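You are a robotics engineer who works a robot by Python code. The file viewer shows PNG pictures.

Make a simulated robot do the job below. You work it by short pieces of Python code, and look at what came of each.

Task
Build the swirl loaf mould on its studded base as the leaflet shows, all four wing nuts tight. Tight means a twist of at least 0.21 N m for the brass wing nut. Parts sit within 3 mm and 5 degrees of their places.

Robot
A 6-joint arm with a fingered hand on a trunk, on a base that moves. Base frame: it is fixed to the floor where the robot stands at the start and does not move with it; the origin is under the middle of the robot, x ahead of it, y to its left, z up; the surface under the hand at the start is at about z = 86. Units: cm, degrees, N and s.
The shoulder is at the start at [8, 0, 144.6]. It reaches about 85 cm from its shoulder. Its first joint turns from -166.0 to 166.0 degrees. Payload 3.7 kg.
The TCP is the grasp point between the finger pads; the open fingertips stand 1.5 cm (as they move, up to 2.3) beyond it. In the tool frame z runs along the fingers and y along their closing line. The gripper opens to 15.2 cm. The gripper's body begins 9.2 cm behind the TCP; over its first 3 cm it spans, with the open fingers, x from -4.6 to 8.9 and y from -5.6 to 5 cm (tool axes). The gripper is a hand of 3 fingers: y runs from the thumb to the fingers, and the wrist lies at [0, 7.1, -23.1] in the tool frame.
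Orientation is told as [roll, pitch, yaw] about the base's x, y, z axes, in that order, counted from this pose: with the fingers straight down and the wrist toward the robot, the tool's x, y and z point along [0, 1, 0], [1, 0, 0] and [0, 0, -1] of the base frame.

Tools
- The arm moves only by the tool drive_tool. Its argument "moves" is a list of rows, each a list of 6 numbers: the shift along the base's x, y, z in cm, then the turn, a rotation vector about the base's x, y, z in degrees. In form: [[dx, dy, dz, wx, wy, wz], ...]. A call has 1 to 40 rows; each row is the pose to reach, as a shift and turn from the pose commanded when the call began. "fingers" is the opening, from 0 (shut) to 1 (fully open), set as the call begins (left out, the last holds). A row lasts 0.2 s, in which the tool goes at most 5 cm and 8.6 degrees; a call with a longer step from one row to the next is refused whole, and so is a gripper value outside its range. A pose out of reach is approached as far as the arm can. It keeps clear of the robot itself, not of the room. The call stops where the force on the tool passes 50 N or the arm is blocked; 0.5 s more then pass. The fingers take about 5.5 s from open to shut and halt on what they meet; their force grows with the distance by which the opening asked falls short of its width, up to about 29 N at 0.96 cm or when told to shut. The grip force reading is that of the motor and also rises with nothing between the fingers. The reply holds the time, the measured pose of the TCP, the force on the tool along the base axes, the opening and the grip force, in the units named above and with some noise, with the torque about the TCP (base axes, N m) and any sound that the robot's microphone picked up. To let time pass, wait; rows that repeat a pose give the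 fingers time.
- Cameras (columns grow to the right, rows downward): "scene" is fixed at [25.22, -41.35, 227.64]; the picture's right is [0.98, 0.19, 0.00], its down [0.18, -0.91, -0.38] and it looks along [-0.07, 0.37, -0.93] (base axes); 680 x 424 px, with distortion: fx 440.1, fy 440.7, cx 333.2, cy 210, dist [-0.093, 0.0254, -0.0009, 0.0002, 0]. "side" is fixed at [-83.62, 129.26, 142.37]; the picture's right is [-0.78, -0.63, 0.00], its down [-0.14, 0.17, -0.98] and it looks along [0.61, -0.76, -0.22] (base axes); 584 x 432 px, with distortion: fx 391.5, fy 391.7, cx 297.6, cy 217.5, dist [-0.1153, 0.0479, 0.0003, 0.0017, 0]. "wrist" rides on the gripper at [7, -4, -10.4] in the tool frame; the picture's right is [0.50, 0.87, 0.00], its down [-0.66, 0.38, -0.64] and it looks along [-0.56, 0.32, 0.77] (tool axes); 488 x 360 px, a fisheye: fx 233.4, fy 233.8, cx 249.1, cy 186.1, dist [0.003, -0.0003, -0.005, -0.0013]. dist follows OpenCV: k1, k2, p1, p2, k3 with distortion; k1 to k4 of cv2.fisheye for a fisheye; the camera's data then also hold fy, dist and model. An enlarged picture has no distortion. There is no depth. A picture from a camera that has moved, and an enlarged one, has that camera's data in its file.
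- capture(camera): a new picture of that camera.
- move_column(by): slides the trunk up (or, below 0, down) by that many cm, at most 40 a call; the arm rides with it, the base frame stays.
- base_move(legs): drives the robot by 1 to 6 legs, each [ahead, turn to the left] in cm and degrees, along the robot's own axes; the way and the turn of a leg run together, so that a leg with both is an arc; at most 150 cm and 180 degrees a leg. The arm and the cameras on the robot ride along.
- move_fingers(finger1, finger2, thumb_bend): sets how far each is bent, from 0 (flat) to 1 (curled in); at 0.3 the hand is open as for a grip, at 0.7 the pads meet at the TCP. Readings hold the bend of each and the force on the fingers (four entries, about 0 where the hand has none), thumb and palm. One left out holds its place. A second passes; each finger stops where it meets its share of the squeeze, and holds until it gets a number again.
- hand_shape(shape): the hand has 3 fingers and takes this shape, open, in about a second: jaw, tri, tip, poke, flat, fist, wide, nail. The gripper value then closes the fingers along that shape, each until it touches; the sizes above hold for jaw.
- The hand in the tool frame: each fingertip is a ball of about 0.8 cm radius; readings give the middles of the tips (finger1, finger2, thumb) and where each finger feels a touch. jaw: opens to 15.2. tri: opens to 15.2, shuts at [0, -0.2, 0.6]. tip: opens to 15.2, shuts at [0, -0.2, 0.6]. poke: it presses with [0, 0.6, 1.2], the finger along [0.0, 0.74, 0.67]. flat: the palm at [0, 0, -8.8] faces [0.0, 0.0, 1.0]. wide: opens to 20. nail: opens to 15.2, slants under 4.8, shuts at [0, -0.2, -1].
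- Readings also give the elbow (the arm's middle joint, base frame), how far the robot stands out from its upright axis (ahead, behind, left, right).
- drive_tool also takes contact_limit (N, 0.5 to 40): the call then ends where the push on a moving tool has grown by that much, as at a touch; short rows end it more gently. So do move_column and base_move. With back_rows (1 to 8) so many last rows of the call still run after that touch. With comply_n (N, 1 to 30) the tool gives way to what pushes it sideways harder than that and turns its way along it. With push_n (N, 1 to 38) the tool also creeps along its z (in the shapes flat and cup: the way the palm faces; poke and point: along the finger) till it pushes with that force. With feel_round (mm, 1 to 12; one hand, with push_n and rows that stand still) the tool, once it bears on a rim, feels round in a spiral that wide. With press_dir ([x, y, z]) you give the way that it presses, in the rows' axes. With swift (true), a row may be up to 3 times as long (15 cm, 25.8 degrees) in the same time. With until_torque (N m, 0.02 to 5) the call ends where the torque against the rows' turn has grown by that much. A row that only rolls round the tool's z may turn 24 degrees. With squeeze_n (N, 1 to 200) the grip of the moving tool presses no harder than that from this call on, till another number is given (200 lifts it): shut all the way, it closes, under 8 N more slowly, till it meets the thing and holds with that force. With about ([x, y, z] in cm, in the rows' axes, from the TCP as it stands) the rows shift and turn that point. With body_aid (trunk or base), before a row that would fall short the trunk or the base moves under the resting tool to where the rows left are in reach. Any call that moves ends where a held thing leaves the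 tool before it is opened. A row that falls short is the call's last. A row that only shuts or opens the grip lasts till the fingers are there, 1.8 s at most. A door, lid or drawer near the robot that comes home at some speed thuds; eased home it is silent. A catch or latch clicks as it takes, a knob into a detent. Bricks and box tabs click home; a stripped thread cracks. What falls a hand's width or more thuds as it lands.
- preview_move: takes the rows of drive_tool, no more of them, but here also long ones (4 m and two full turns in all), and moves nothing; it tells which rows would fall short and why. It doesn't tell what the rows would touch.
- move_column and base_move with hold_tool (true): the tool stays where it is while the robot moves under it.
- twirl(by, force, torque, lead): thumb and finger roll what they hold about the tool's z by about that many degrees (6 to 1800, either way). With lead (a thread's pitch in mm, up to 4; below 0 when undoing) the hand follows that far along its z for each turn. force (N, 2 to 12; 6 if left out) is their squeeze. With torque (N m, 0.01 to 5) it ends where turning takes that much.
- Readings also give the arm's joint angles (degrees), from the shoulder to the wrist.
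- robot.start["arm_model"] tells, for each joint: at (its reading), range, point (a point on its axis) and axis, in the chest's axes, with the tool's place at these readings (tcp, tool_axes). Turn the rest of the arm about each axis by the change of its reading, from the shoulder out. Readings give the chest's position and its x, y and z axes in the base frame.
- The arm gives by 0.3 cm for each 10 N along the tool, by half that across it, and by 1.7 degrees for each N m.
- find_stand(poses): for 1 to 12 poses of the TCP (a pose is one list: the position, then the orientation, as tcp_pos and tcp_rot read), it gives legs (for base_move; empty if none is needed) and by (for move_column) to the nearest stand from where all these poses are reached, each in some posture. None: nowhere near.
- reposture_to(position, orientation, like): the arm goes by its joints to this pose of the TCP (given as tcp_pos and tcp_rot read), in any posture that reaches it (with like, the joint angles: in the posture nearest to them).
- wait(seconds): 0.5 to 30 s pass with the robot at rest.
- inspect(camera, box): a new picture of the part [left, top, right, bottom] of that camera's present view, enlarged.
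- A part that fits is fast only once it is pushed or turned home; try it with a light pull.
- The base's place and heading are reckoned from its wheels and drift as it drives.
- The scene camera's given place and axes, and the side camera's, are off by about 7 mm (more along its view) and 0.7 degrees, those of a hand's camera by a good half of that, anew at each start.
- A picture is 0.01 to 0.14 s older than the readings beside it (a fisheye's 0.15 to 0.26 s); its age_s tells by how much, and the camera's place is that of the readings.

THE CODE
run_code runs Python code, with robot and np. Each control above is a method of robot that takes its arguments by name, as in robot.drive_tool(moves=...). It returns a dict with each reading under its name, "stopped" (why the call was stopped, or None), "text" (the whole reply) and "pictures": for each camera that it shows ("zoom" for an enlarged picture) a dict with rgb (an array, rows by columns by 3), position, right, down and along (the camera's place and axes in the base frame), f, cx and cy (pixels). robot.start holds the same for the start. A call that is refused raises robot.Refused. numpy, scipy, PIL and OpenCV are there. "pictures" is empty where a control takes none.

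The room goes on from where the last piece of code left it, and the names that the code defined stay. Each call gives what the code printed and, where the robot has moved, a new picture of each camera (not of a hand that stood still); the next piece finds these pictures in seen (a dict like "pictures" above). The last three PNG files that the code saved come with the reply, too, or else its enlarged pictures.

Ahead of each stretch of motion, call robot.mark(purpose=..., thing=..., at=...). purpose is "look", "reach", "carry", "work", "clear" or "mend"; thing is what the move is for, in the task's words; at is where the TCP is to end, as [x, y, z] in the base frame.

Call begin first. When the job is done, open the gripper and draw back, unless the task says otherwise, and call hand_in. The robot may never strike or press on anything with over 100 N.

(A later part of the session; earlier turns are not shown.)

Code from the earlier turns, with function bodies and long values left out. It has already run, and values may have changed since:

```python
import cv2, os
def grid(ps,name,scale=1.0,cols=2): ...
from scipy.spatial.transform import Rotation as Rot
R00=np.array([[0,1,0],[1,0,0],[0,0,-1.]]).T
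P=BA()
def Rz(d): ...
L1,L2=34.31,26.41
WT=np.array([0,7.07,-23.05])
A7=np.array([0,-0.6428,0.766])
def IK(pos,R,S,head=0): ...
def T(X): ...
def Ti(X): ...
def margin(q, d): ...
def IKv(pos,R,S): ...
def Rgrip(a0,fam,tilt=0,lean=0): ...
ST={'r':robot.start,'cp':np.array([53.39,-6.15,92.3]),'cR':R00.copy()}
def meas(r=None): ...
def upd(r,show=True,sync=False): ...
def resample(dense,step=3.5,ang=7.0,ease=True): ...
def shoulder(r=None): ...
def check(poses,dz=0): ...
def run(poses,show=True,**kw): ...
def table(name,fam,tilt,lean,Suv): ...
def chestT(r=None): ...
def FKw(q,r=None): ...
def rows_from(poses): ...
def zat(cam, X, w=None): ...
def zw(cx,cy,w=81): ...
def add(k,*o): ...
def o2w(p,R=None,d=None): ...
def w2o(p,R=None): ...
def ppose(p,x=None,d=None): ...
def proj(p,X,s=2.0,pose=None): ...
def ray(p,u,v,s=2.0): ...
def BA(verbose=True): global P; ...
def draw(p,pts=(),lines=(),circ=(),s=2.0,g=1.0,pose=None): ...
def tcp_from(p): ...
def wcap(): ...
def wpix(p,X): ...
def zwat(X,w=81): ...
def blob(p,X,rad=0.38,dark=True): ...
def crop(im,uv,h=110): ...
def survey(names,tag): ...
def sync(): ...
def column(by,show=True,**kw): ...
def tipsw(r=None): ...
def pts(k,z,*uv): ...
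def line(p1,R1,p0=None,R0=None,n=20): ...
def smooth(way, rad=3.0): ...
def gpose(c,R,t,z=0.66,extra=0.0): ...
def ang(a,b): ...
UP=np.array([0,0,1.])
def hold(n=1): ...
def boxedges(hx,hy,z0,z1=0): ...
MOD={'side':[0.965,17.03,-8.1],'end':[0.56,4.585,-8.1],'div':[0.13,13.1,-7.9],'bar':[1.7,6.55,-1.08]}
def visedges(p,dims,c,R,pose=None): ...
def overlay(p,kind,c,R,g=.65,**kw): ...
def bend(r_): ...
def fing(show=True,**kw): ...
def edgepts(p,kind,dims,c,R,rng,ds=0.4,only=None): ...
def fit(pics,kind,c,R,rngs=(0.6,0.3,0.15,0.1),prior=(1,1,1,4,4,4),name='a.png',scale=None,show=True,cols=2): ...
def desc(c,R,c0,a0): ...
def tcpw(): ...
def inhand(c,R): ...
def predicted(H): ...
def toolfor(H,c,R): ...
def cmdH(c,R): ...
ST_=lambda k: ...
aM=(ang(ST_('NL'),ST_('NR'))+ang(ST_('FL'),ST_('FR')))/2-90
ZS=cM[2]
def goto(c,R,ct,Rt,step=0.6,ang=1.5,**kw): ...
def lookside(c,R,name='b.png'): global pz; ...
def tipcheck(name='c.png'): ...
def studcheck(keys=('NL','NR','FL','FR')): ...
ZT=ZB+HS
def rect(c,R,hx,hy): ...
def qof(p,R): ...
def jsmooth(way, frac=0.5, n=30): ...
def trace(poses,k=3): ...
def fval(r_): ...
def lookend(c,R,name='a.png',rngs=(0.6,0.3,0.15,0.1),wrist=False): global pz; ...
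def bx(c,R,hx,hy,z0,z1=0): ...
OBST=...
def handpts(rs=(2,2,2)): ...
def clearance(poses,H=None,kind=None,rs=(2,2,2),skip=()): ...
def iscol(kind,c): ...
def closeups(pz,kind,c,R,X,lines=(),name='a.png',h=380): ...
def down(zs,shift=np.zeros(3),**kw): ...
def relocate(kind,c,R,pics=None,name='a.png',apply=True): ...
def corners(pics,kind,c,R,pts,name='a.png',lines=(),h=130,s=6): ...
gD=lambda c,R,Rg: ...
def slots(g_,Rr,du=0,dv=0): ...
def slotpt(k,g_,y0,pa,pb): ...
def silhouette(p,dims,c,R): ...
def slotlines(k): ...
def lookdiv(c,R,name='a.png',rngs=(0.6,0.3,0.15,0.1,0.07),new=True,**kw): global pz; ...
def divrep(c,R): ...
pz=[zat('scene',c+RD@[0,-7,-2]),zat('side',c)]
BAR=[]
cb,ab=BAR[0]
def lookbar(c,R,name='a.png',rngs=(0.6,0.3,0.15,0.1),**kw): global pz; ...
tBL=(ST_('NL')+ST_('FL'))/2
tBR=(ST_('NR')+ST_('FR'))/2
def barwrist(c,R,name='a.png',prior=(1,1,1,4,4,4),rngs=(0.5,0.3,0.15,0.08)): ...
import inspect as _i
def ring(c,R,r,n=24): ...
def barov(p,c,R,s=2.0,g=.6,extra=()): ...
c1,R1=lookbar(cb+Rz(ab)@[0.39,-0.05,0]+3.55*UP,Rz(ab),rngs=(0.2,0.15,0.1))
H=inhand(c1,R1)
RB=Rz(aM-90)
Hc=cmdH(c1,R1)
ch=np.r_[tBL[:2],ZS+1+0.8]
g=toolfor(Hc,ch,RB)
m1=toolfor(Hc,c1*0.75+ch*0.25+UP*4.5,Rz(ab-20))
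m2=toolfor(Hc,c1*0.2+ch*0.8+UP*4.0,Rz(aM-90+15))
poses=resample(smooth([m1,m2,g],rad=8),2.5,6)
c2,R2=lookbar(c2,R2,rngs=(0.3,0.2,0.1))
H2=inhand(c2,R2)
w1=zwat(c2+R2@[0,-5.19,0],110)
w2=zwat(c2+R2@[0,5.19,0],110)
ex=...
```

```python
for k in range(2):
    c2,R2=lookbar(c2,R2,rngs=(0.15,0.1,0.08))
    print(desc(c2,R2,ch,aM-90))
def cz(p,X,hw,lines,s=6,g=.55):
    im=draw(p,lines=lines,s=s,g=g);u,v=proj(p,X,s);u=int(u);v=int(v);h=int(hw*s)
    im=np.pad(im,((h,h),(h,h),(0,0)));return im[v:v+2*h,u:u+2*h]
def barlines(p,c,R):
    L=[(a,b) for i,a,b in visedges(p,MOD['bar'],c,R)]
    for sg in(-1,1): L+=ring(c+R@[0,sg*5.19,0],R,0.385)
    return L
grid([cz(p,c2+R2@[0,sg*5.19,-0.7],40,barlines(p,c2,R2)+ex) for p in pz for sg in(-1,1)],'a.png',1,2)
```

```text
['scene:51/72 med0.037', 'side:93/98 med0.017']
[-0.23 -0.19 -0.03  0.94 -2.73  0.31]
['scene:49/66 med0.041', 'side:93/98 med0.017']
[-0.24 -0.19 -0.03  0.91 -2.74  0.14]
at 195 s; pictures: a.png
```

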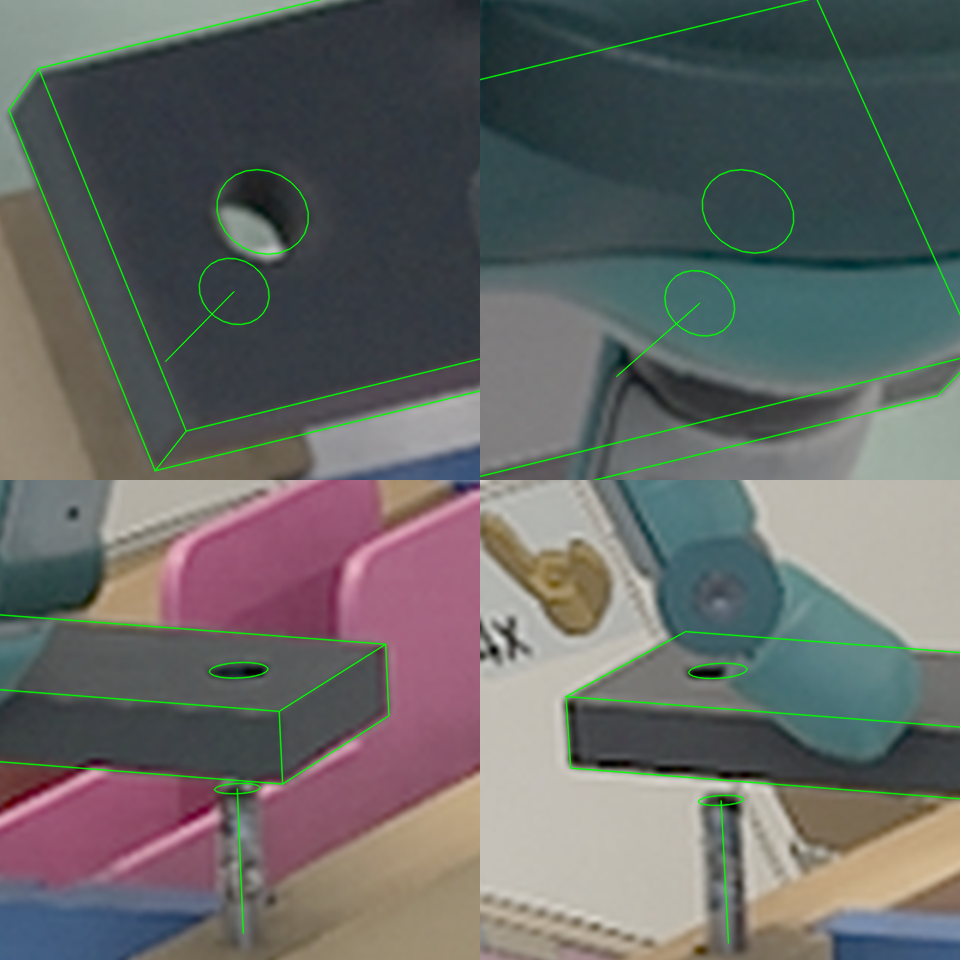

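```python
ch2=np.r_[tBL[:2],ZS+1+0.3]
r=goto(c2,R2,ch2,RB,step=0.3,ang=1.2)
c2,R2=lookbar(ch2,RB,rngs=(0.25,0.15,0.1,0.08))
print(desc(c2,R2,ch2,aM-90))
grid([cz(p,c2+R2@[0,sg*5.19,-0.7],40,barlines(p,c2,R2)+ex) for p in pz for sg in(-1,1)],'b.png',1,2)
```

```text
n=3 dmax=41.8 j6min=-104.2 j7 -121.1..-120.6 j4 108..109 elbow zmin=115
clock: 196.1; tcp_pos: [64.22, 10.38, 100.81]; tcp_rot: [0.6, -4.4, 115.1]; force: [-0.7, 0.4, 0.4]; wrist_torque: [0.02, 0.02, 0.0]; gripper_width: 4.28; finger_force: 10.2; bend: [0.63, 0.63, 0.57]; finger forces: [6.9, 7.5, 0.0, 0.0, 13.8, 0.1]; fingertips: [[1.95, 1.15, 0.49], [-1.92, 1.03, 0.35], [-0.01, -3.29, 0.7]]; touch: [[2.13, 0.59, 1.25], [-1.99, 0.53, 1.29], [-0.01, -2.73, 0.73]]; joint angles: [25.9, 11.6, 0.0, 107.2, -35.1, -104.1, -121.3]; joints allow a turn about the tool's z of: [20.0, -50.0]
err to goal [-0.02  0.02 -0.08] [-0.14  0.11  0.31]
['scene:50/61 med0.021', 'side:92/98 med0.017']
[-0.07  0.02  0.    0.25 -0.42  0.4 ]
at 196 s; pictures: scene, wrist, side, a.png, b.png
```

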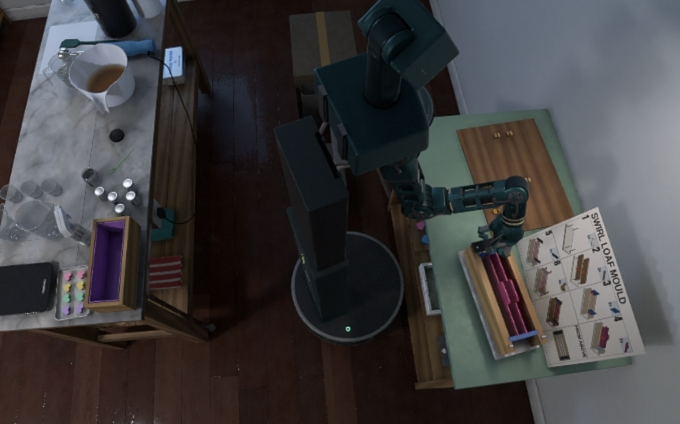

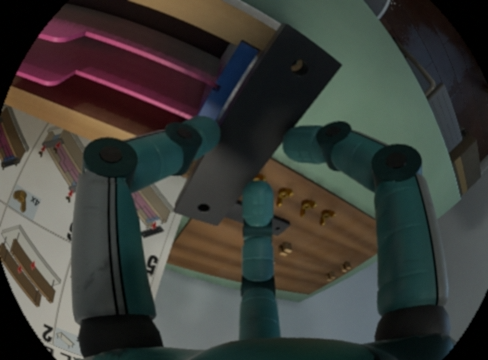

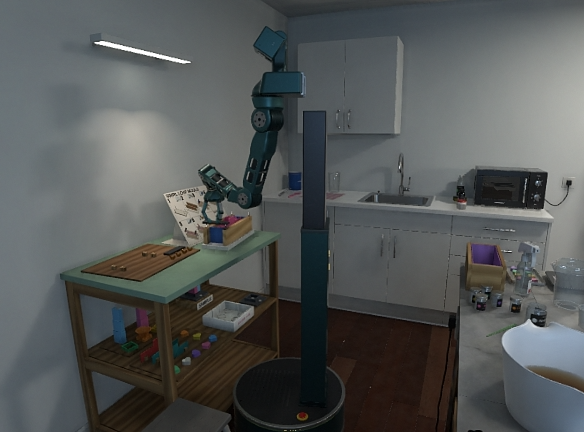

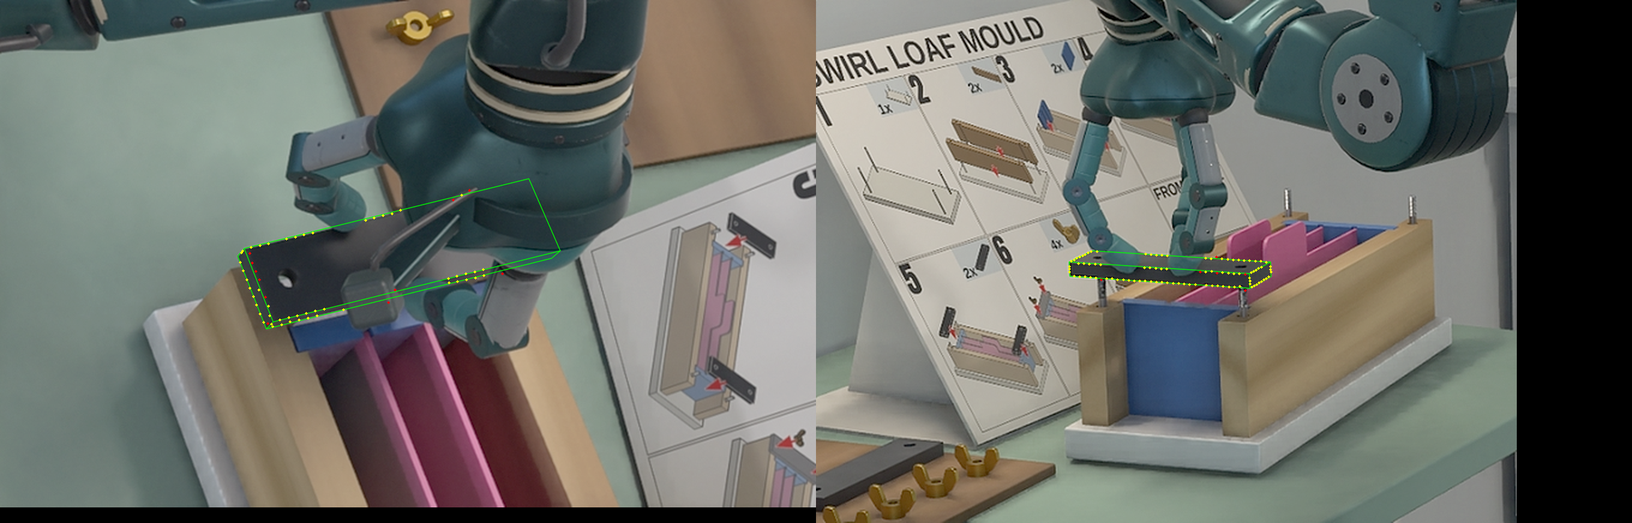

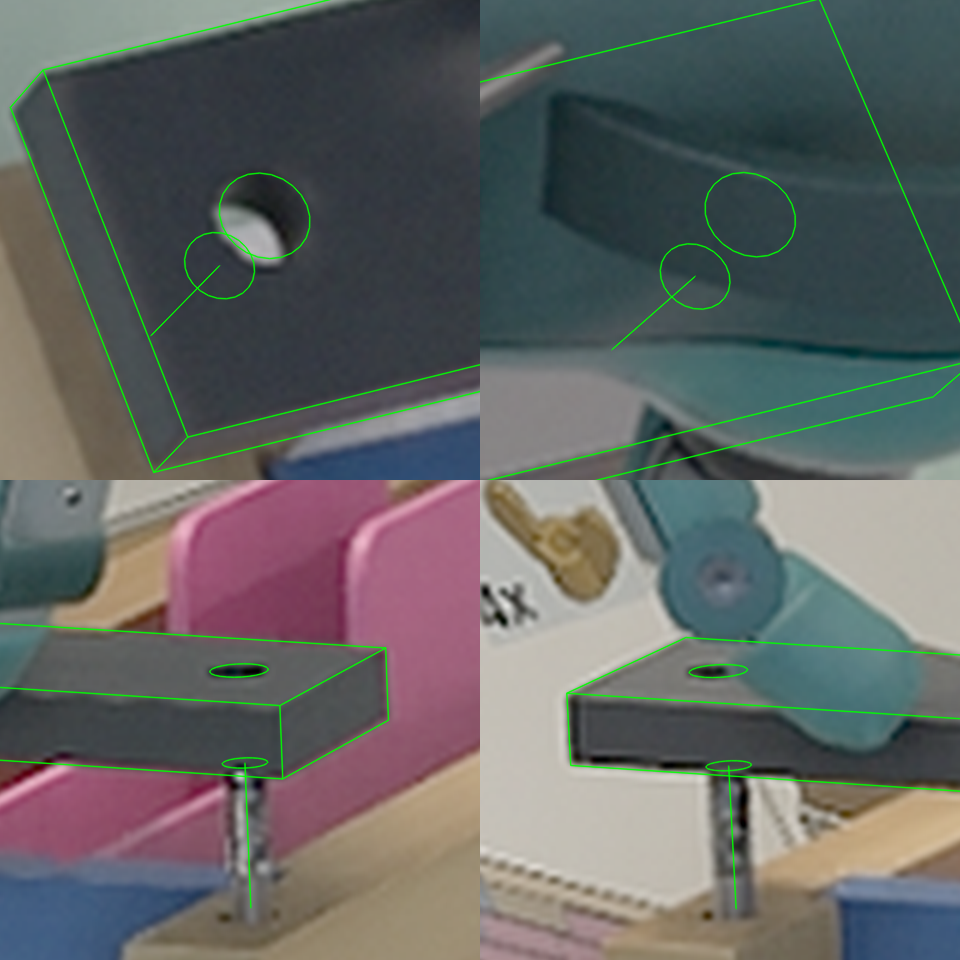

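```python
Hc=cmdH(c2+RB@[0.03,0,0],R2)
poses=[toolfor(Hc,ch2-z*UP,RB) for z in(0.1,0.25,0.45,0.7,1.0,1.4,1.8,2.15,2.4,2.55)]
assert check(poses)
r=run(poses,contact_limit=3.0)
c3,R3=lookbar(ch2-UP*(100.81-meas()[0][2]),RB,rngs=(0.25,0.15,0.1,0.08))
cBL=np.r_[tBL[:2],ZT+1]
print(desc(c3,R3,cBL,aM-90))
```

```text
n=10 dmax=43.4 j6min=-104.4 j7 -120.9..-118.0 j4 103..107 elbow zmin=115
clock: 198.7; tcp_pos: [64.44, 10.42, 98.6]; tcp_rot: [0.9, -4.8, 114.5]; force: [-0.3, 1.1, 0.6]; wrist_torque: [0.02, -0.03, -0.02]; gripper_width: 4.26; finger_force: 10.2; bend: [0.63, 0.63, 0.57]; finger forces: [7.0, 8.2, 0.0, 0.0, 14.8, 0.0]; fingertips: [[1.95, 1.15, 0.49], [-1.92, 1.03, 0.35], [-0.01, -3.29, 0.7]]; touch: [[2.13, 0.57, 1.37], [-2.05, 0.56, 1.26], [0.02, -2.7, 0.74]]; joint angles: [26.2, 10.8, 0.0, 103.0, -34.3, -100.5, -118.2]; joints allow a turn about the tool's z of: [20.0, -50.0]; stopped in row 10: the force on the tool changed by as much as was asked; the commanded pose now lies on the row's line, as far along as the tool got
err to goal [0.19 0.11 0.26] [-0.19  0.14  0.14]
['scene:37/43 med0.013', 'side:95/100 med0.020']
[ 0.08  0.11  0.06  0.05 -0.33 -0.57]
at 199 s; pictures: scene, wrist, side, a.png
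```

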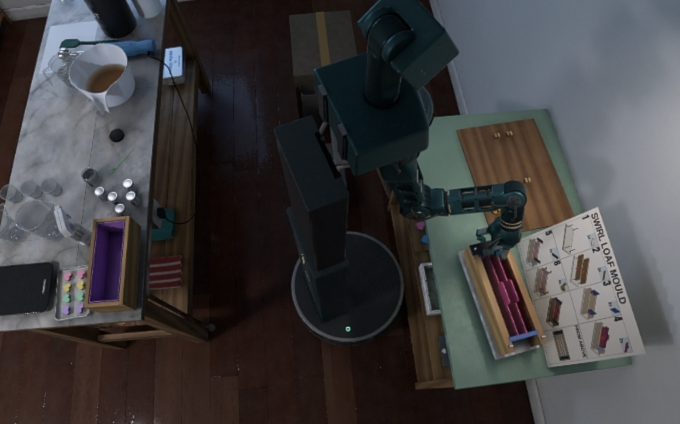

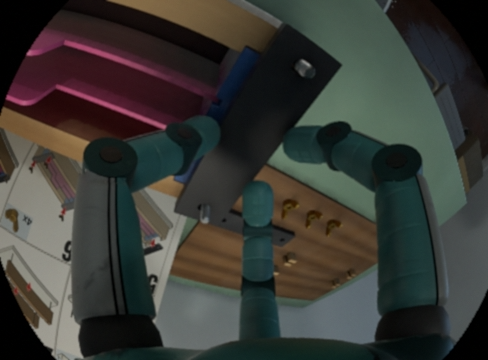

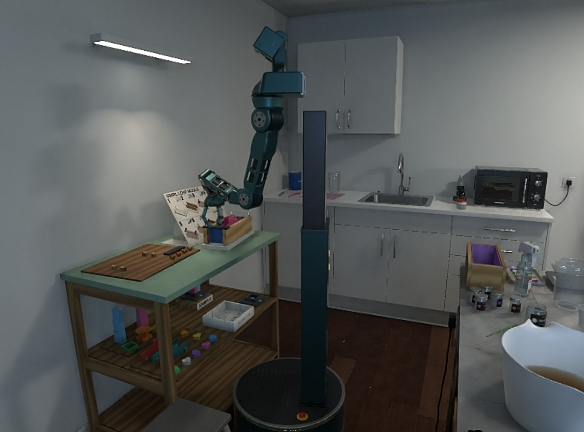

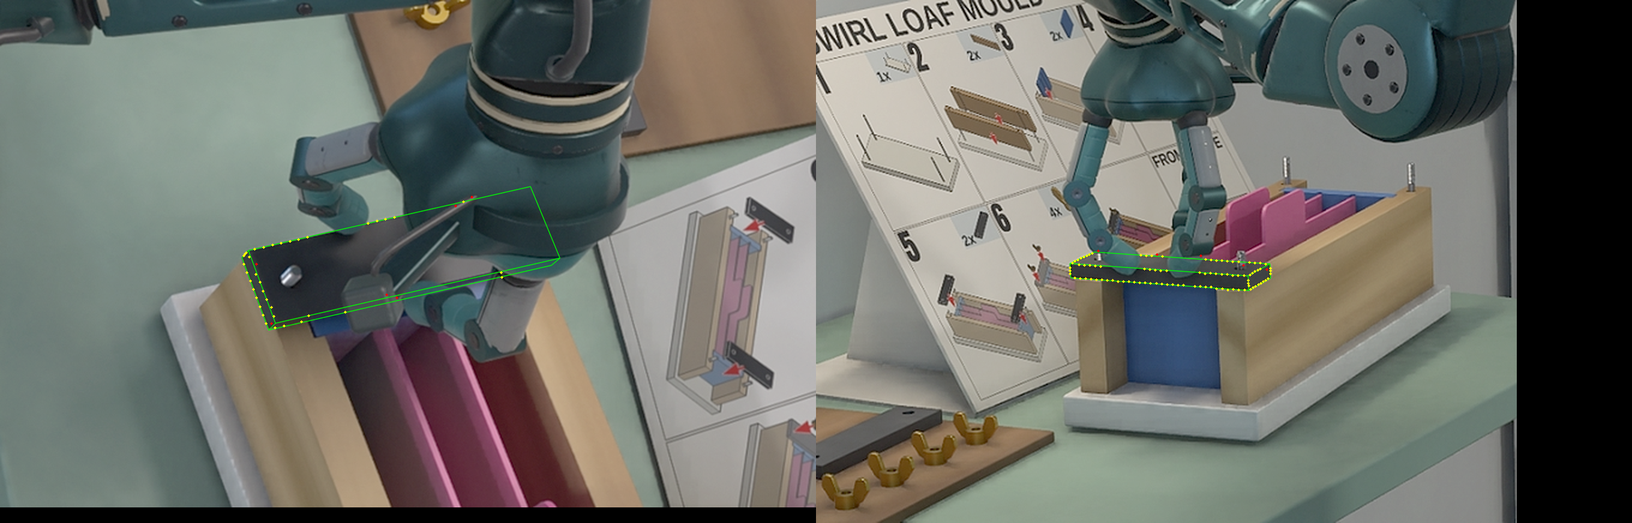

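```python
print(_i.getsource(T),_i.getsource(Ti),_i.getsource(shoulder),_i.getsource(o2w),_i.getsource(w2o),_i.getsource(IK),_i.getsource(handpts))
print(shoulder(),R00,WT,A7,L1,L2)
print({k:(np.round(v[0],1),np.round(v[2],1)) for k,v in OBST.items()})
w1=zwat(ST_('NL'),70);w2=zwat(ST_('FL'),70);p3=zat('side',ST_('NR'),60)
grid([draw(w1,s=1.5,g=.7),draw(w2,s=1.5,g=.7),draw(p3,s=1.5,g=.8)],'a.png',1,3)
```

```text
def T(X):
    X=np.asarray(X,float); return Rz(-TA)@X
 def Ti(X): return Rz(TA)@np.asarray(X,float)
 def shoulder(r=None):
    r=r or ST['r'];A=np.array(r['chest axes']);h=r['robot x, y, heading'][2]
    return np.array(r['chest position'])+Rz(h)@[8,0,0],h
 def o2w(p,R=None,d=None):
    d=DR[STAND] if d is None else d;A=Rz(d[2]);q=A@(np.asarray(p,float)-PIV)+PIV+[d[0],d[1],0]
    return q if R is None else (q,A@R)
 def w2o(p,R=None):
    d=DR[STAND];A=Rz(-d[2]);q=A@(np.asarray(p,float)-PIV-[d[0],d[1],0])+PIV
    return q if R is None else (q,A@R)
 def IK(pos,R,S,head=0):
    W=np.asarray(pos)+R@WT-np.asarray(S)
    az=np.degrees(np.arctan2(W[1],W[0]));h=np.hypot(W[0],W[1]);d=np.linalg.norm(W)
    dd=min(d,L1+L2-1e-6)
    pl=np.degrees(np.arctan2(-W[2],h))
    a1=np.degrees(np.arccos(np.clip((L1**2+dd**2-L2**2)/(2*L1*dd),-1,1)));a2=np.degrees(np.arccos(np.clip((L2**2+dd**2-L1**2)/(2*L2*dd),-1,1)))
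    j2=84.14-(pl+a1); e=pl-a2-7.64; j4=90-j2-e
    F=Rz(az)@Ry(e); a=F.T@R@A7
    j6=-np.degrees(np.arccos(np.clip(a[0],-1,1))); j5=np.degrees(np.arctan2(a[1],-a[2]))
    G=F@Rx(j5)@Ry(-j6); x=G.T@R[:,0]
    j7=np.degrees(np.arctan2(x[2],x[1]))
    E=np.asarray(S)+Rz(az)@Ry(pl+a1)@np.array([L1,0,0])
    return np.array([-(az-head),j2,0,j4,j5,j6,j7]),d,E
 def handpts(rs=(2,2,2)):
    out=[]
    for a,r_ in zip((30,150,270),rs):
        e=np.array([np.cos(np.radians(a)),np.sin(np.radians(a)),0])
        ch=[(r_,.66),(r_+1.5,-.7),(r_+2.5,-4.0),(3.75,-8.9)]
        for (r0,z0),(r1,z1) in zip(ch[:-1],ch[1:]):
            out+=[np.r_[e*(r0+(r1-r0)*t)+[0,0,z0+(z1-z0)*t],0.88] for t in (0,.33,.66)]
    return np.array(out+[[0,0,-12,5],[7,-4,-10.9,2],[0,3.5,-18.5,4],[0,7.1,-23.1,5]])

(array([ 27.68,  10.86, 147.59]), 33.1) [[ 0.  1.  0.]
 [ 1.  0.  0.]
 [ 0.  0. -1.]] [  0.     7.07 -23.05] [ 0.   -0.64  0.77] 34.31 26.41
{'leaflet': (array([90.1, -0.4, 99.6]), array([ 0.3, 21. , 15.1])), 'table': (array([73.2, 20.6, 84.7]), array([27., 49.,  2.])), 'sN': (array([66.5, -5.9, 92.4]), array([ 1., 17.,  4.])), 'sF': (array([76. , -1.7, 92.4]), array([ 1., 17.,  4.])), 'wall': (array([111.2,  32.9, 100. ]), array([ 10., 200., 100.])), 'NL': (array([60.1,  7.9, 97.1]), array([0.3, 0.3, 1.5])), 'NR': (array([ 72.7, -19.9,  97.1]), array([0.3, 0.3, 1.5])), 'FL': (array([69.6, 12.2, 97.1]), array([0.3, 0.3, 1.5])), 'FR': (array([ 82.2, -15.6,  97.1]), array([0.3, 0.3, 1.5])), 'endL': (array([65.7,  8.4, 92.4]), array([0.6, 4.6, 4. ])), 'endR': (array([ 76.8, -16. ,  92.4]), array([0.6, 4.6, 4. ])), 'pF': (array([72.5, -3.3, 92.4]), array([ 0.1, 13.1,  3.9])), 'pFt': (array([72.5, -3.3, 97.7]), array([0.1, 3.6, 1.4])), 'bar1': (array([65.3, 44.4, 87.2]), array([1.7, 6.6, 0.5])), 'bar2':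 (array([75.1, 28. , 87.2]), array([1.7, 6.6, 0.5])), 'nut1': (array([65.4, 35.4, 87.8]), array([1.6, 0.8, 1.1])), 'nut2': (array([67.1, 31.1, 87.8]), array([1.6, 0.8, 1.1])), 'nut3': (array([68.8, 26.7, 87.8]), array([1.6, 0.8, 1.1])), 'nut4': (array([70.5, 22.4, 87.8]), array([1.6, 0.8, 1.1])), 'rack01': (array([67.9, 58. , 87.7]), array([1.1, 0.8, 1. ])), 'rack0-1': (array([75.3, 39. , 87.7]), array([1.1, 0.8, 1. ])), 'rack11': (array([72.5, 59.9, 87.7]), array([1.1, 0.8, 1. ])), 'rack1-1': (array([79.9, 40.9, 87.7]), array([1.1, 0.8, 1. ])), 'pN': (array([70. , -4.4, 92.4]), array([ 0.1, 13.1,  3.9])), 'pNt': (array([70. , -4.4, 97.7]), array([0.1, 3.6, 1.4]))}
at 199 s; pictures: none, as the robot has not moved
```

```python
grid([draw(w1,s=1.5,g=.7),draw(p3,s=1.5,g=.8)],'b.png',1,2)
C0=T(o2w(np.r_[ST['r']['robot x, y, heading'][:2],0]));print(C0)
targets={'bar2':BAR[1][0]+0.8*UP,'nut1':P['nut1']+0.8*UP,'nut4':P['nut4']+0.8*UP,**{k:ST_(k)+1.0*UP for k in('NL','FL','NR','FR')}}
yaws=np.arange(0,360,3.0)
def yawrange(X,Sw,mm=3):
    ok=np.array([IKv(X,Rz(y)@R00,Sw)[0]>mm and IKv(X,Rz(y)@R00,Sw)[1]<0 for y in yaws])
    if not ok.any(): return '   none  '
    y=yaws[ok];return f'{y.min():4.0f}-{y.max():<4.0f}'+('*' if len(y)!=(y.max()-y.min())/3+1 else '')
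print(' '*14,*[f'{k:^9}' for k in targets])
for h in(17,-15,-45):
    for z in(148,142,136,130,124):
        Sw=Ti(C0+Rz(h)@[8,0,0]+[0,0,z])
        print(f'h={h:4} z={z}',*[yawrange(X,Sw) for X in targets.values()])
```

```text
[22.27  0.37  0.  ]
                 bar2      nut1      nut4       NL        FL        NR        FR    
h=  17 z=148  135-192   105-204    81-186    93-162    90-171    63-135   129-144 
h=  17 z=142  102-189    90-204    75-186   111-162   105-168    42-135   102-144 
h=  17 z=136   72-189   117-201    99-183   141-159   123-165    48-132    87-141 
h=  17 z=130  105-186   132-201   117-183     none      none     66-132    78-141 
h=  17 z=124  123-186   150-198   135-180     none      none     81-129    75-141 
h= -15 z=148  144-198   123-210    87-192   102-171    96-177    36-138    99-147 
h= -15 z=142  111-195    81-210    81-192   120-168   114-174    48-135    78-147 
h= -15 z=136   81-195   117-207   105-189   153-165   132-171    66-135    66-144 
h= -15 z=130  111-192   135-204   123-189     none      none     81-132    57-144 
h= -15 z=124  126-192   153-204   141-186     none      none    102-129    75-141 
h= -45 z=148  174-201   153-213   114-195   108-177    99-183    30-141    99-150 
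h= -45 z=142  135-198   120-213    75-195   126-177   114-180    57-141    78-150 
h= -45 z=136  111-198   105-210   102-195   156-171   135-177    75-138    66-150 
h= -45 z=130   96-195   129-210   120-192     none    168-174    90-138    66-147 
h= -45 z=124  120-195   147-207   138-189     none      none    117-135    84-147
at 199 s; pictures: b.png
```

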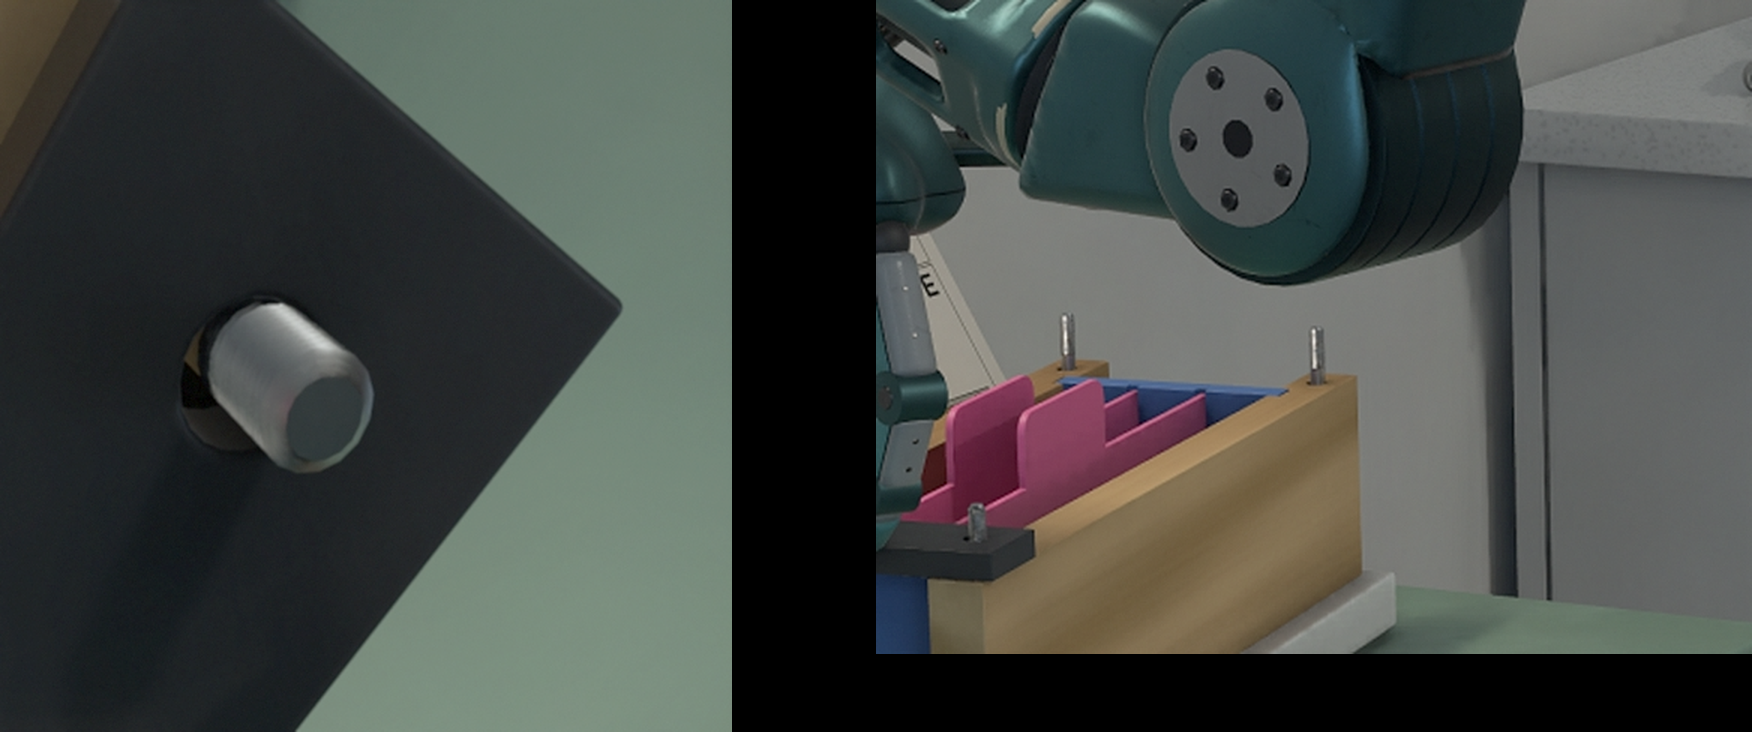

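```python
print([j['range'] for j in robot.start['arm_model']['joints']] if isinstance(robot.start['arm_model'],dict) and 'joints' in robot.start['arm_model'] else robot.start['arm_model'])
c_,a_=BAR[1];S0=o2w(shoulder()[0])
cBR=np.r_[tBR[:2],ZT+1]
res=[]
for fam in(180,176,172,168,120,125,130):
  for z in(148,144,140,136,132,128):
    for tl in(-8,-4,0,4,8):
      for ln in(-8,-4,0,4,8):
        Sw=np.r_[S0[:2],z]
        Ra=Rgrip(a_,fam,tl,ln);Rb=Rgrip(aM-90,fam,tl,ln)
        m=[IKv(c_+0.85*UP,Ra,Sw)[0],IKv(c_+4*UP,Ra,Sw)[0],IKv(cBR+0.85*UP,Rb,Sw)[0],IKv(cBR+5*UP,Rb,Sw)[0]]
        res.append((fam,z,tl,ln,*np.round(m,1)))
res=np.array(res)
for fam in(180,176,172,168,120,125,130):
  for t in(0,4,8):
    q=res[(res[:,0]==fam)&(abs(res[:,2])<=t)&(abs(res[:,3])<=t)];print(q[np.argmax(q[:,4:].min(1))])
```

```text
{'at': [6.69, 49.95, 0.0, 25.48, -4.74, -115.17, -7.15], 'range': [[-164.0, 164.0], [-66.0, 124.0], [0.0, 0.0], [2.0, 147.0], [-164.0, 164.0], [-115.0, 55.0], [-172.0, 172.0]], 'point': [[7.99, 0.0, 9.83], [7.99, 0.0, 0.01], [15.78, -0.91, -6.58], [36.18, -3.3, -19.27], [43.36, -4.14, -24.77], [60.46, -6.15, -29.25], [55.96, -6.15, -34.61]], 'axis': [[0.0, 0.0, -1.0], [-0.1164, -0.9932, 0.0], [0.0, 0.0, 0.0], [-0.1164, -0.9932, 0.0], [0.9613, -0.1127, -0.2515], [-0.0954, -0.9922, 0.0801], [-0.6428, 0.0, -0.766]], 'slides': [False, False, False, False, False, False, False], 'tcp': [53.39, -6.15, -52.3], 'tool_axes': [[0.0, 1.0, 0.0], [1.0, 0.0, 0.0], [0.0, 0.0, -1.0]]}
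[180.  148.    0.    0.   -4.9  -5.2  12.   20.9]
[180.  148.    4.    4.    0.   -1.7  20.5  29.9]
[180.  148.    8.    8.    6.8   3.3  27.9  36.6]
[176.  148.    0.    0.   -4.3  -4.7  10.5  19.4]
[176.  148.    4.   -4.    0.4  -1.3   9.6  18.7]
[176.  148.    8.   -8.    7.1   3.6   7.5  16.8]
[172.  148.    0.    0.    2.4   1.3   8.9  17.8]
[172.  148.    4.   -4.    7.5   5.    7.9  16.9]
[172.  144.    8.   -8.    9.4   6.4  14.6  22.7]
[168.  148.    0.    0.    9.1   7.2   7.2  16. ]
[168.  144.    4.   -4.   10.5   8.2  14.7  22.5]
[168.  144.    8.   -8.   15.7  12.2  12.7  20.7]
[120.  132.    0.    0.   22.3  17.7   6.1   3.3]
[120.  140.    4.    4.   37.4  32.    7.4  11.4]
[120.  140.    8.    4.   39.9  34.4  12.3  11.3]
[125.  136.    0.    0.   30.9  25.8   4.8   9.3]
[125.  140.    4.    4.   39.5  34.5  10.2  13.2]
[125.  140.    8.    8.   43.2  37.4  19.4  13.6]
[130.  136.    0.    0.   33.2  28.    7.8  10.8]
[130.  140.    4.    4.   41.5  37.   13.   15.1]
[130.  144.    8.    8.   35.9  45.3  15.9  21.4]
at 199 s; pictures: none, as the robot has not moved
```

```python
OBST['bar1']=bx(cBL,RB,1.7,6.55,ZT,ZT+1)
cb2,Rb2=lookbar(c_,Rz(a_),rngs=(0.2,0.1),prior=(1,1,1,.3,.3,4));print(desc(cb2,Rb2,c_,a_))
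Rg=Rgrip(a_,171);pg=c_+Rz(a_)@[-0.75,0,0]+0.83*UP
hov=w2o(pg+1.6*UP,Rg)
up1=(ST['cp']+3.5*UP,ST['cR'])
mid=w2o(pg+Rz(a_)@[-1,-1.5,0]+9*UP,Rgrip(a_,160))
poses=resample(smooth([up1,mid,hov],rad=[2.5,6]),2.8,6.5)
print(check(poses));clearance(poses,rs=(4.3,4.3,4.3))
print(np.array([p for p,R in poses]))
```

```text
['scene:16/27 med0.063', 'side:83/97 med0.008']
[-0.03 -0.04  0.01  0.04 -0.    0.19]
n=16 dmax=54.4 j6min=-104.7 j7 -169.0..-119.6 j4 67..107 elbow zmin=115
True
clearance {'sN': (2.27, 0), 'sF': (2.14, 0), 'NL': (2.25, 0), 'FL': (0.6, 4), 'endL': (1.55, 0), 'pF': (1.68, 0), 'pN': (1.95, 0), 'leaflet': (2.77, 15), 'nut4': (0.51, 15), 'table': (1.9, 15), 'bar2': (0.99, 15), 'nut2': (1.66, 15), 'nut3': (2.38, 15), 'nut1': (4.23, 15)}
[[ 64.44  10.42  99.67]
 [ 64.7   10.84 101.44]
 [ 65.56  12.22 101.54]
 [ 66.41  13.61 101.13]
 [ 67.27  14.99 100.71]
 [ 68.13  16.38 100.29]
 [ 68.99  17.76  99.87]
 [ 69.85  19.14  99.45]
 [ 70.7   20.53  99.02]
 [ 71.55  21.9   98.51]
 [ 72.36  23.26  97.81]
 [ 73.11  24.58  96.78]
 [ 73.74  25.82  95.04]
 [ 73.96  26.56  92.49]
 [ 74.04  26.93  90.94]
 [ 74.08  27.11  90.16]]
at 199 s; pictures: a.png
```

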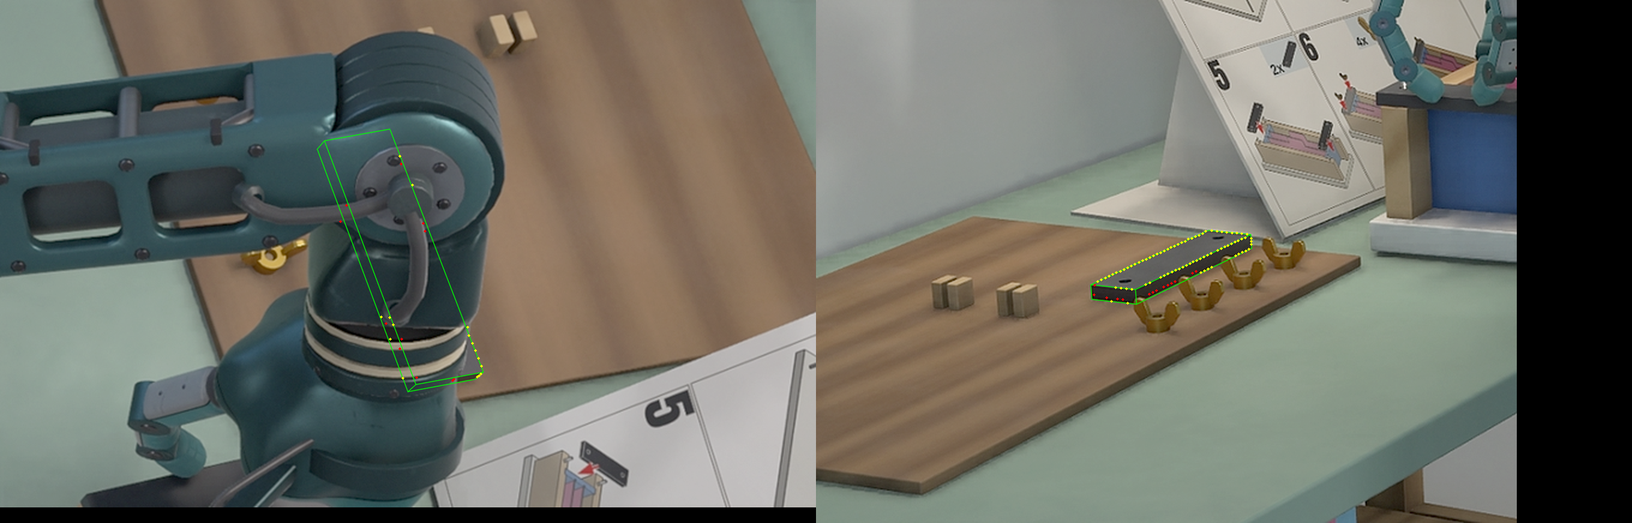

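```python
def clr(p,R,rs,keys):
    hp=handpts(rs);X=p+hp[:,:3]@R.T;o=[]
    for k in keys:
        c,Rb,h=OBST[k];o.append((np.linalg.norm(np.maximum(abs((X-c)@Rb)-h,0),axis=1)-hp[:,3]).min())
    return np.round(o,2)
Rg=Rgrip(a_,172)
for r_ in(3.9,4.2):
  for off in(1.1,1.3):
    for sh in(0,0.8,1.5,2.0):
        pg=c_+Rz(a_)@[-off,sh,0]+0.83*UP
        print(r_,off,sh,clr(pg,Rg,(r_,)*3,['bar2','nut1','nut2','nut3','nut4','leaflet','rack0-1']))
```

```text
3.9 1.1 0 [-0.    4.01  0.75  1.87 -0.41  2.35  6.76]
3.9 1.1 0.8 [-0.    3.29  0.73  2.04 -0.42  3.    6.34]
3.9 1.1 1.5 [-0.    2.7   0.72  1.42 -0.43  3.6   6.02]
3.9 1.1 2.0 [-0.    2.3   0.78  1.01 -0.17  4.04  5.81]
3.9 1.3 0 [-0.    3.95  0.55  1.71 -0.51  2.45  6.93]
3.9 1.3 0.8 [-0.    3.23  0.54  1.96 -0.52  3.09  6.51]
3.9 1.3 1.5 [-0.    2.63  0.53  1.32 -0.52  3.68  6.2 ]
3.9 1.3 2.0 [-0.    2.21  0.59  0.89 -0.23  4.12  5.99]
4.2 1.1 0 [ 0.11  3.72  0.63  1.97 -0.46  2.35  6.7 ]
4.2 1.1 0.8 [ 0.11  3.01  0.62  2.19 -0.51  3.    6.3 ]
4.2 1.1 1.5 [ 0.11  2.43  0.62  1.54 -0.51  3.6   6.  ]
4.2 1.1 2.0 [ 0.11  2.01  0.77  1.1  -0.4   4.04  5.8 ]
4.2 1.3 0 [ 0.29  3.67  0.44  1.83 -0.65  2.45  6.87]
4.2 1.3 0.8 [ 0.29  2.95  0.43  2.13 -0.67  3.09  6.48]
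4.2 1.3 1.5 [ 0.29  2.35  0.43  1.46 -0.59  3.68  6.18]
4.2 1.3 2.0 [ 0.29  1.91  0.58  1.   -0.41  4.12  5.98]
at 199 s; pictures: none, as the robot has not moved
```

```python
keys=['bar2','nut2','nut3','nut4','leaflet']
for fam,r_,off in((172,4.2,1.25),(178,4.0,0.95),(125,4.0,-1.1),(120,4.0,-0.8)):
    for sh in(-2.5,-2.0,-1.5,-1,0,1.5,2,2.5,3):
        pg=c_+Rz(a_)@[-off,sh,0]+0.83*UP
        print(fam,r_,off,sh,clr(pg,Rgrip(a_,fam),(r_,)*3,keys),np.round(IKv(pg,Rgrip(a_,fam),S0)[0],1))
pn=zat('scene',P['nut3']);wn=zwat(P['nut3'],90)
grid([draw(wn,s=2,g=.7,lines=[(OBST[k][0]+UP*1.1-OBST[k][1][:,0]*1.6,OBST[k][0]+UP*1.1+OBST[k][1][:,0]*1.6) for k in('nut1','nut2','nut3','nut4')])],'a.png',1,1)
```

```text
172 4.2 1.25 -2.5 [0.26 1.79 0.68 0.87 0.97] -2.8
172 4.2 1.25 -2.0 [0.26 1.38 0.87 0.47 1.16] -1.8
172 4.2 1.25 -1.5 [0.26 1.01 1.05 0.15 1.41] -0.9
172 4.2 1.25 -1 [ 0.26  0.7   1.24 -0.17  1.72] 0.1
172 4.2 1.25 0 [ 0.26  0.49  1.86 -0.6   2.43] 2.0
172 4.2 1.25 1.5 [ 0.26  0.48  1.48 -0.55  3.66] 4.8
172 4.2 1.25 2 [ 0.26  0.63  1.03 -0.41  4.1 ] 5.7
172 4.2 1.25 2.5 [0.26 0.78 0.6  0.   4.55] 6.7
172 4.2 1.25 3 [0.31 0.96 0.24 0.47 5.  ] 7.6
178 4.0 0.95 -2.5 [0.26 2.11 0.42 1.42 0.3 ] -3.4
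178 4.0 0.95 -2.0 [0.26 1.66 0.61 1.11 0.61] -4.4
178 4.0 0.95 -1.5 [0.26 1.24 0.85 0.84 0.98] -5.3
178 4.0 0.95 -1 [0.26 0.85 1.08 0.59 1.37] -6.3
178 4.0 0.95 0 [0.26 0.37 1.61 0.12 2.24] -7.8
178 4.0 0.95 1.5 [0.26 0.33 1.93 0.03 3.61] -4.9
178 4.0 0.95 2 [0.26 0.36 1.54 0.04 4.09] -3.9
178 4.0 0.95 2.5 [0.26 0.55 1.2  0.23 4.56] -3.0
178 4.0 0.95 3 [0.26 0.74 0.94 0.57 5.04] -2.0
125 4.0 -1.1 -2.5 [ 0.22  7.18  2.52 -0.4   3.11] 6.7
125 4.0 -1.1 -2.0 [ 0.22  6.68  2.02 -0.3   3.49] 6.6
125 4.0 -1.1 -1.5 [0.22 6.18 1.53 0.07 3.89] 6.5
125 4.0 -1.1 -1 [0.22 5.69 1.04 0.52 4.31] 6.4
125 4.0 -1.1 0 [0.22 4.7  0.11 1.49 5.18] 6.1
125 4.0 -1.1 1.5 [ 0.22  3.21 -0.4   2.97  6.09] 5.4
125 4.0 -1.1 2 [ 0.22  2.71 -0.4   3.47  6.41] 5.2
125 4.0 -1.1 2.5 [ 0.22  2.22 -0.39  3.96  6.75] 4.9
125 4.0 -1.1 3 [ 0.23  1.73 -0.08  4.46  7.1 ] 4.6
120 4.0 -0.8 -2.5 [ 0.23  6.71  2.02 -0.42  2.42] 5.8
120 4.0 -0.8 -2.0 [ 0.23  6.21  1.53 -0.01  2.83] 5.7
120 4.0 -0.8 -1.5 [0.23 5.71 1.03 0.47 3.26] 5.5
120 4.0 -0.8 -1 [0.23 5.21 0.55 0.95 3.7 ] 5.4
120 4.0 -0.8 0 [ 0.23  4.21 -0.36  1.94  4.61] 5.1
120 4.0 -0.8 1.5 [ 0.23  2.72 -0.52  3.43  6.02] 4.4
120 4.0 -0.8 2 [ 0.23  2.22 -0.5   3.93  6.5 ] 4.1
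120 4.0 -0.8 2.5 [ 0.23  1.72 -0.17  4.43  6.98] 3.8
120 4.0 -0.8 3 [0.23 1.23 0.29 4.93 7.47] 3.5
at 199 s; pictures: a.png
```

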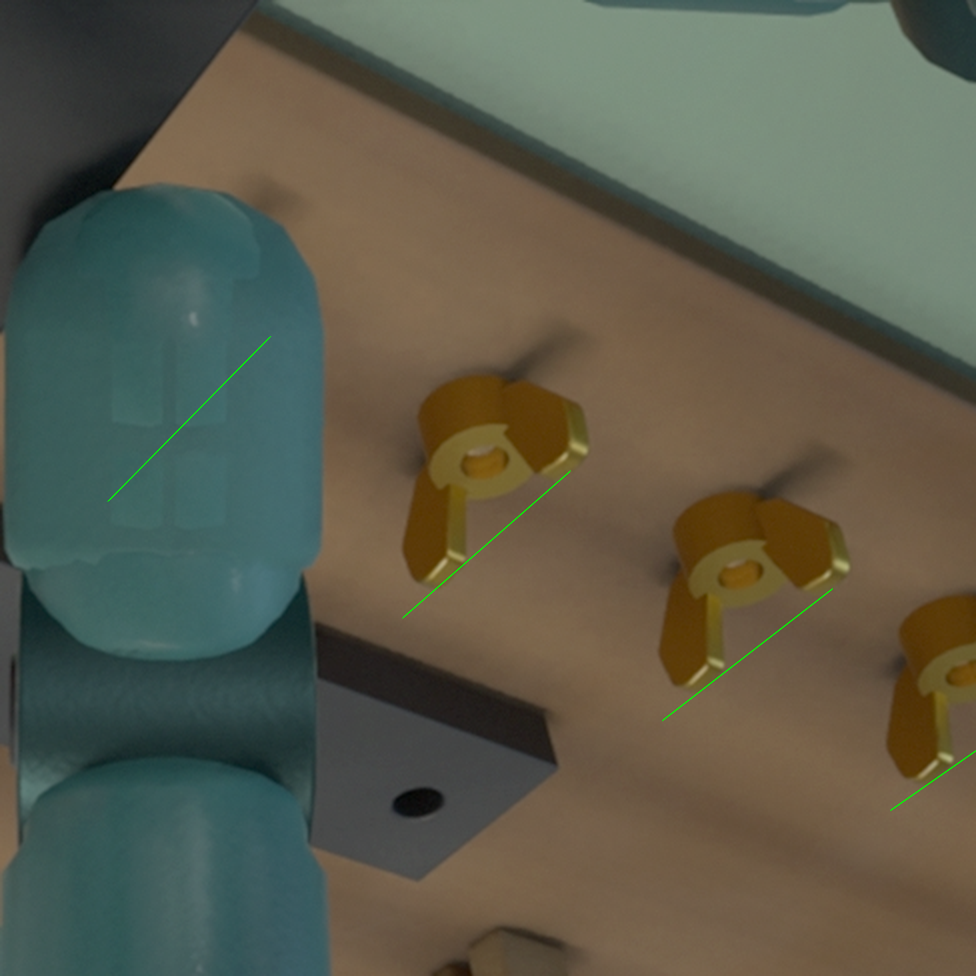

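```python
sn=zat('side',P['nut3']*.5+P['nut2']*.5,60);wn2=zwat(P['nut2'],80)
def brass(p):
    im=cv2.GaussianBlur(p['rgb'].astype(np.float32),(0,0),0.6)+1
    return im[...,2]/im[...,1]
ims=[]
for p in(sn,wn2):
    ims.append(crop(draw(p,s=3,g=.7),proj(p,P['nut2']*.7+P['nut3']*.3,3),450))
    m=brass(p);m=np.repeat((np.clip(m,0,1)*255).astype(np.uint8)[...,None],3,2)
    ims.append(crop(cv2.resize(m,None,fx=3,fy=3),proj(p,P['nut2']*.7+P['nut3']*.3,3),450))
grid(ims,'a.png',0.8,2)
```

```text
at 199 s; pictures: a.png
```

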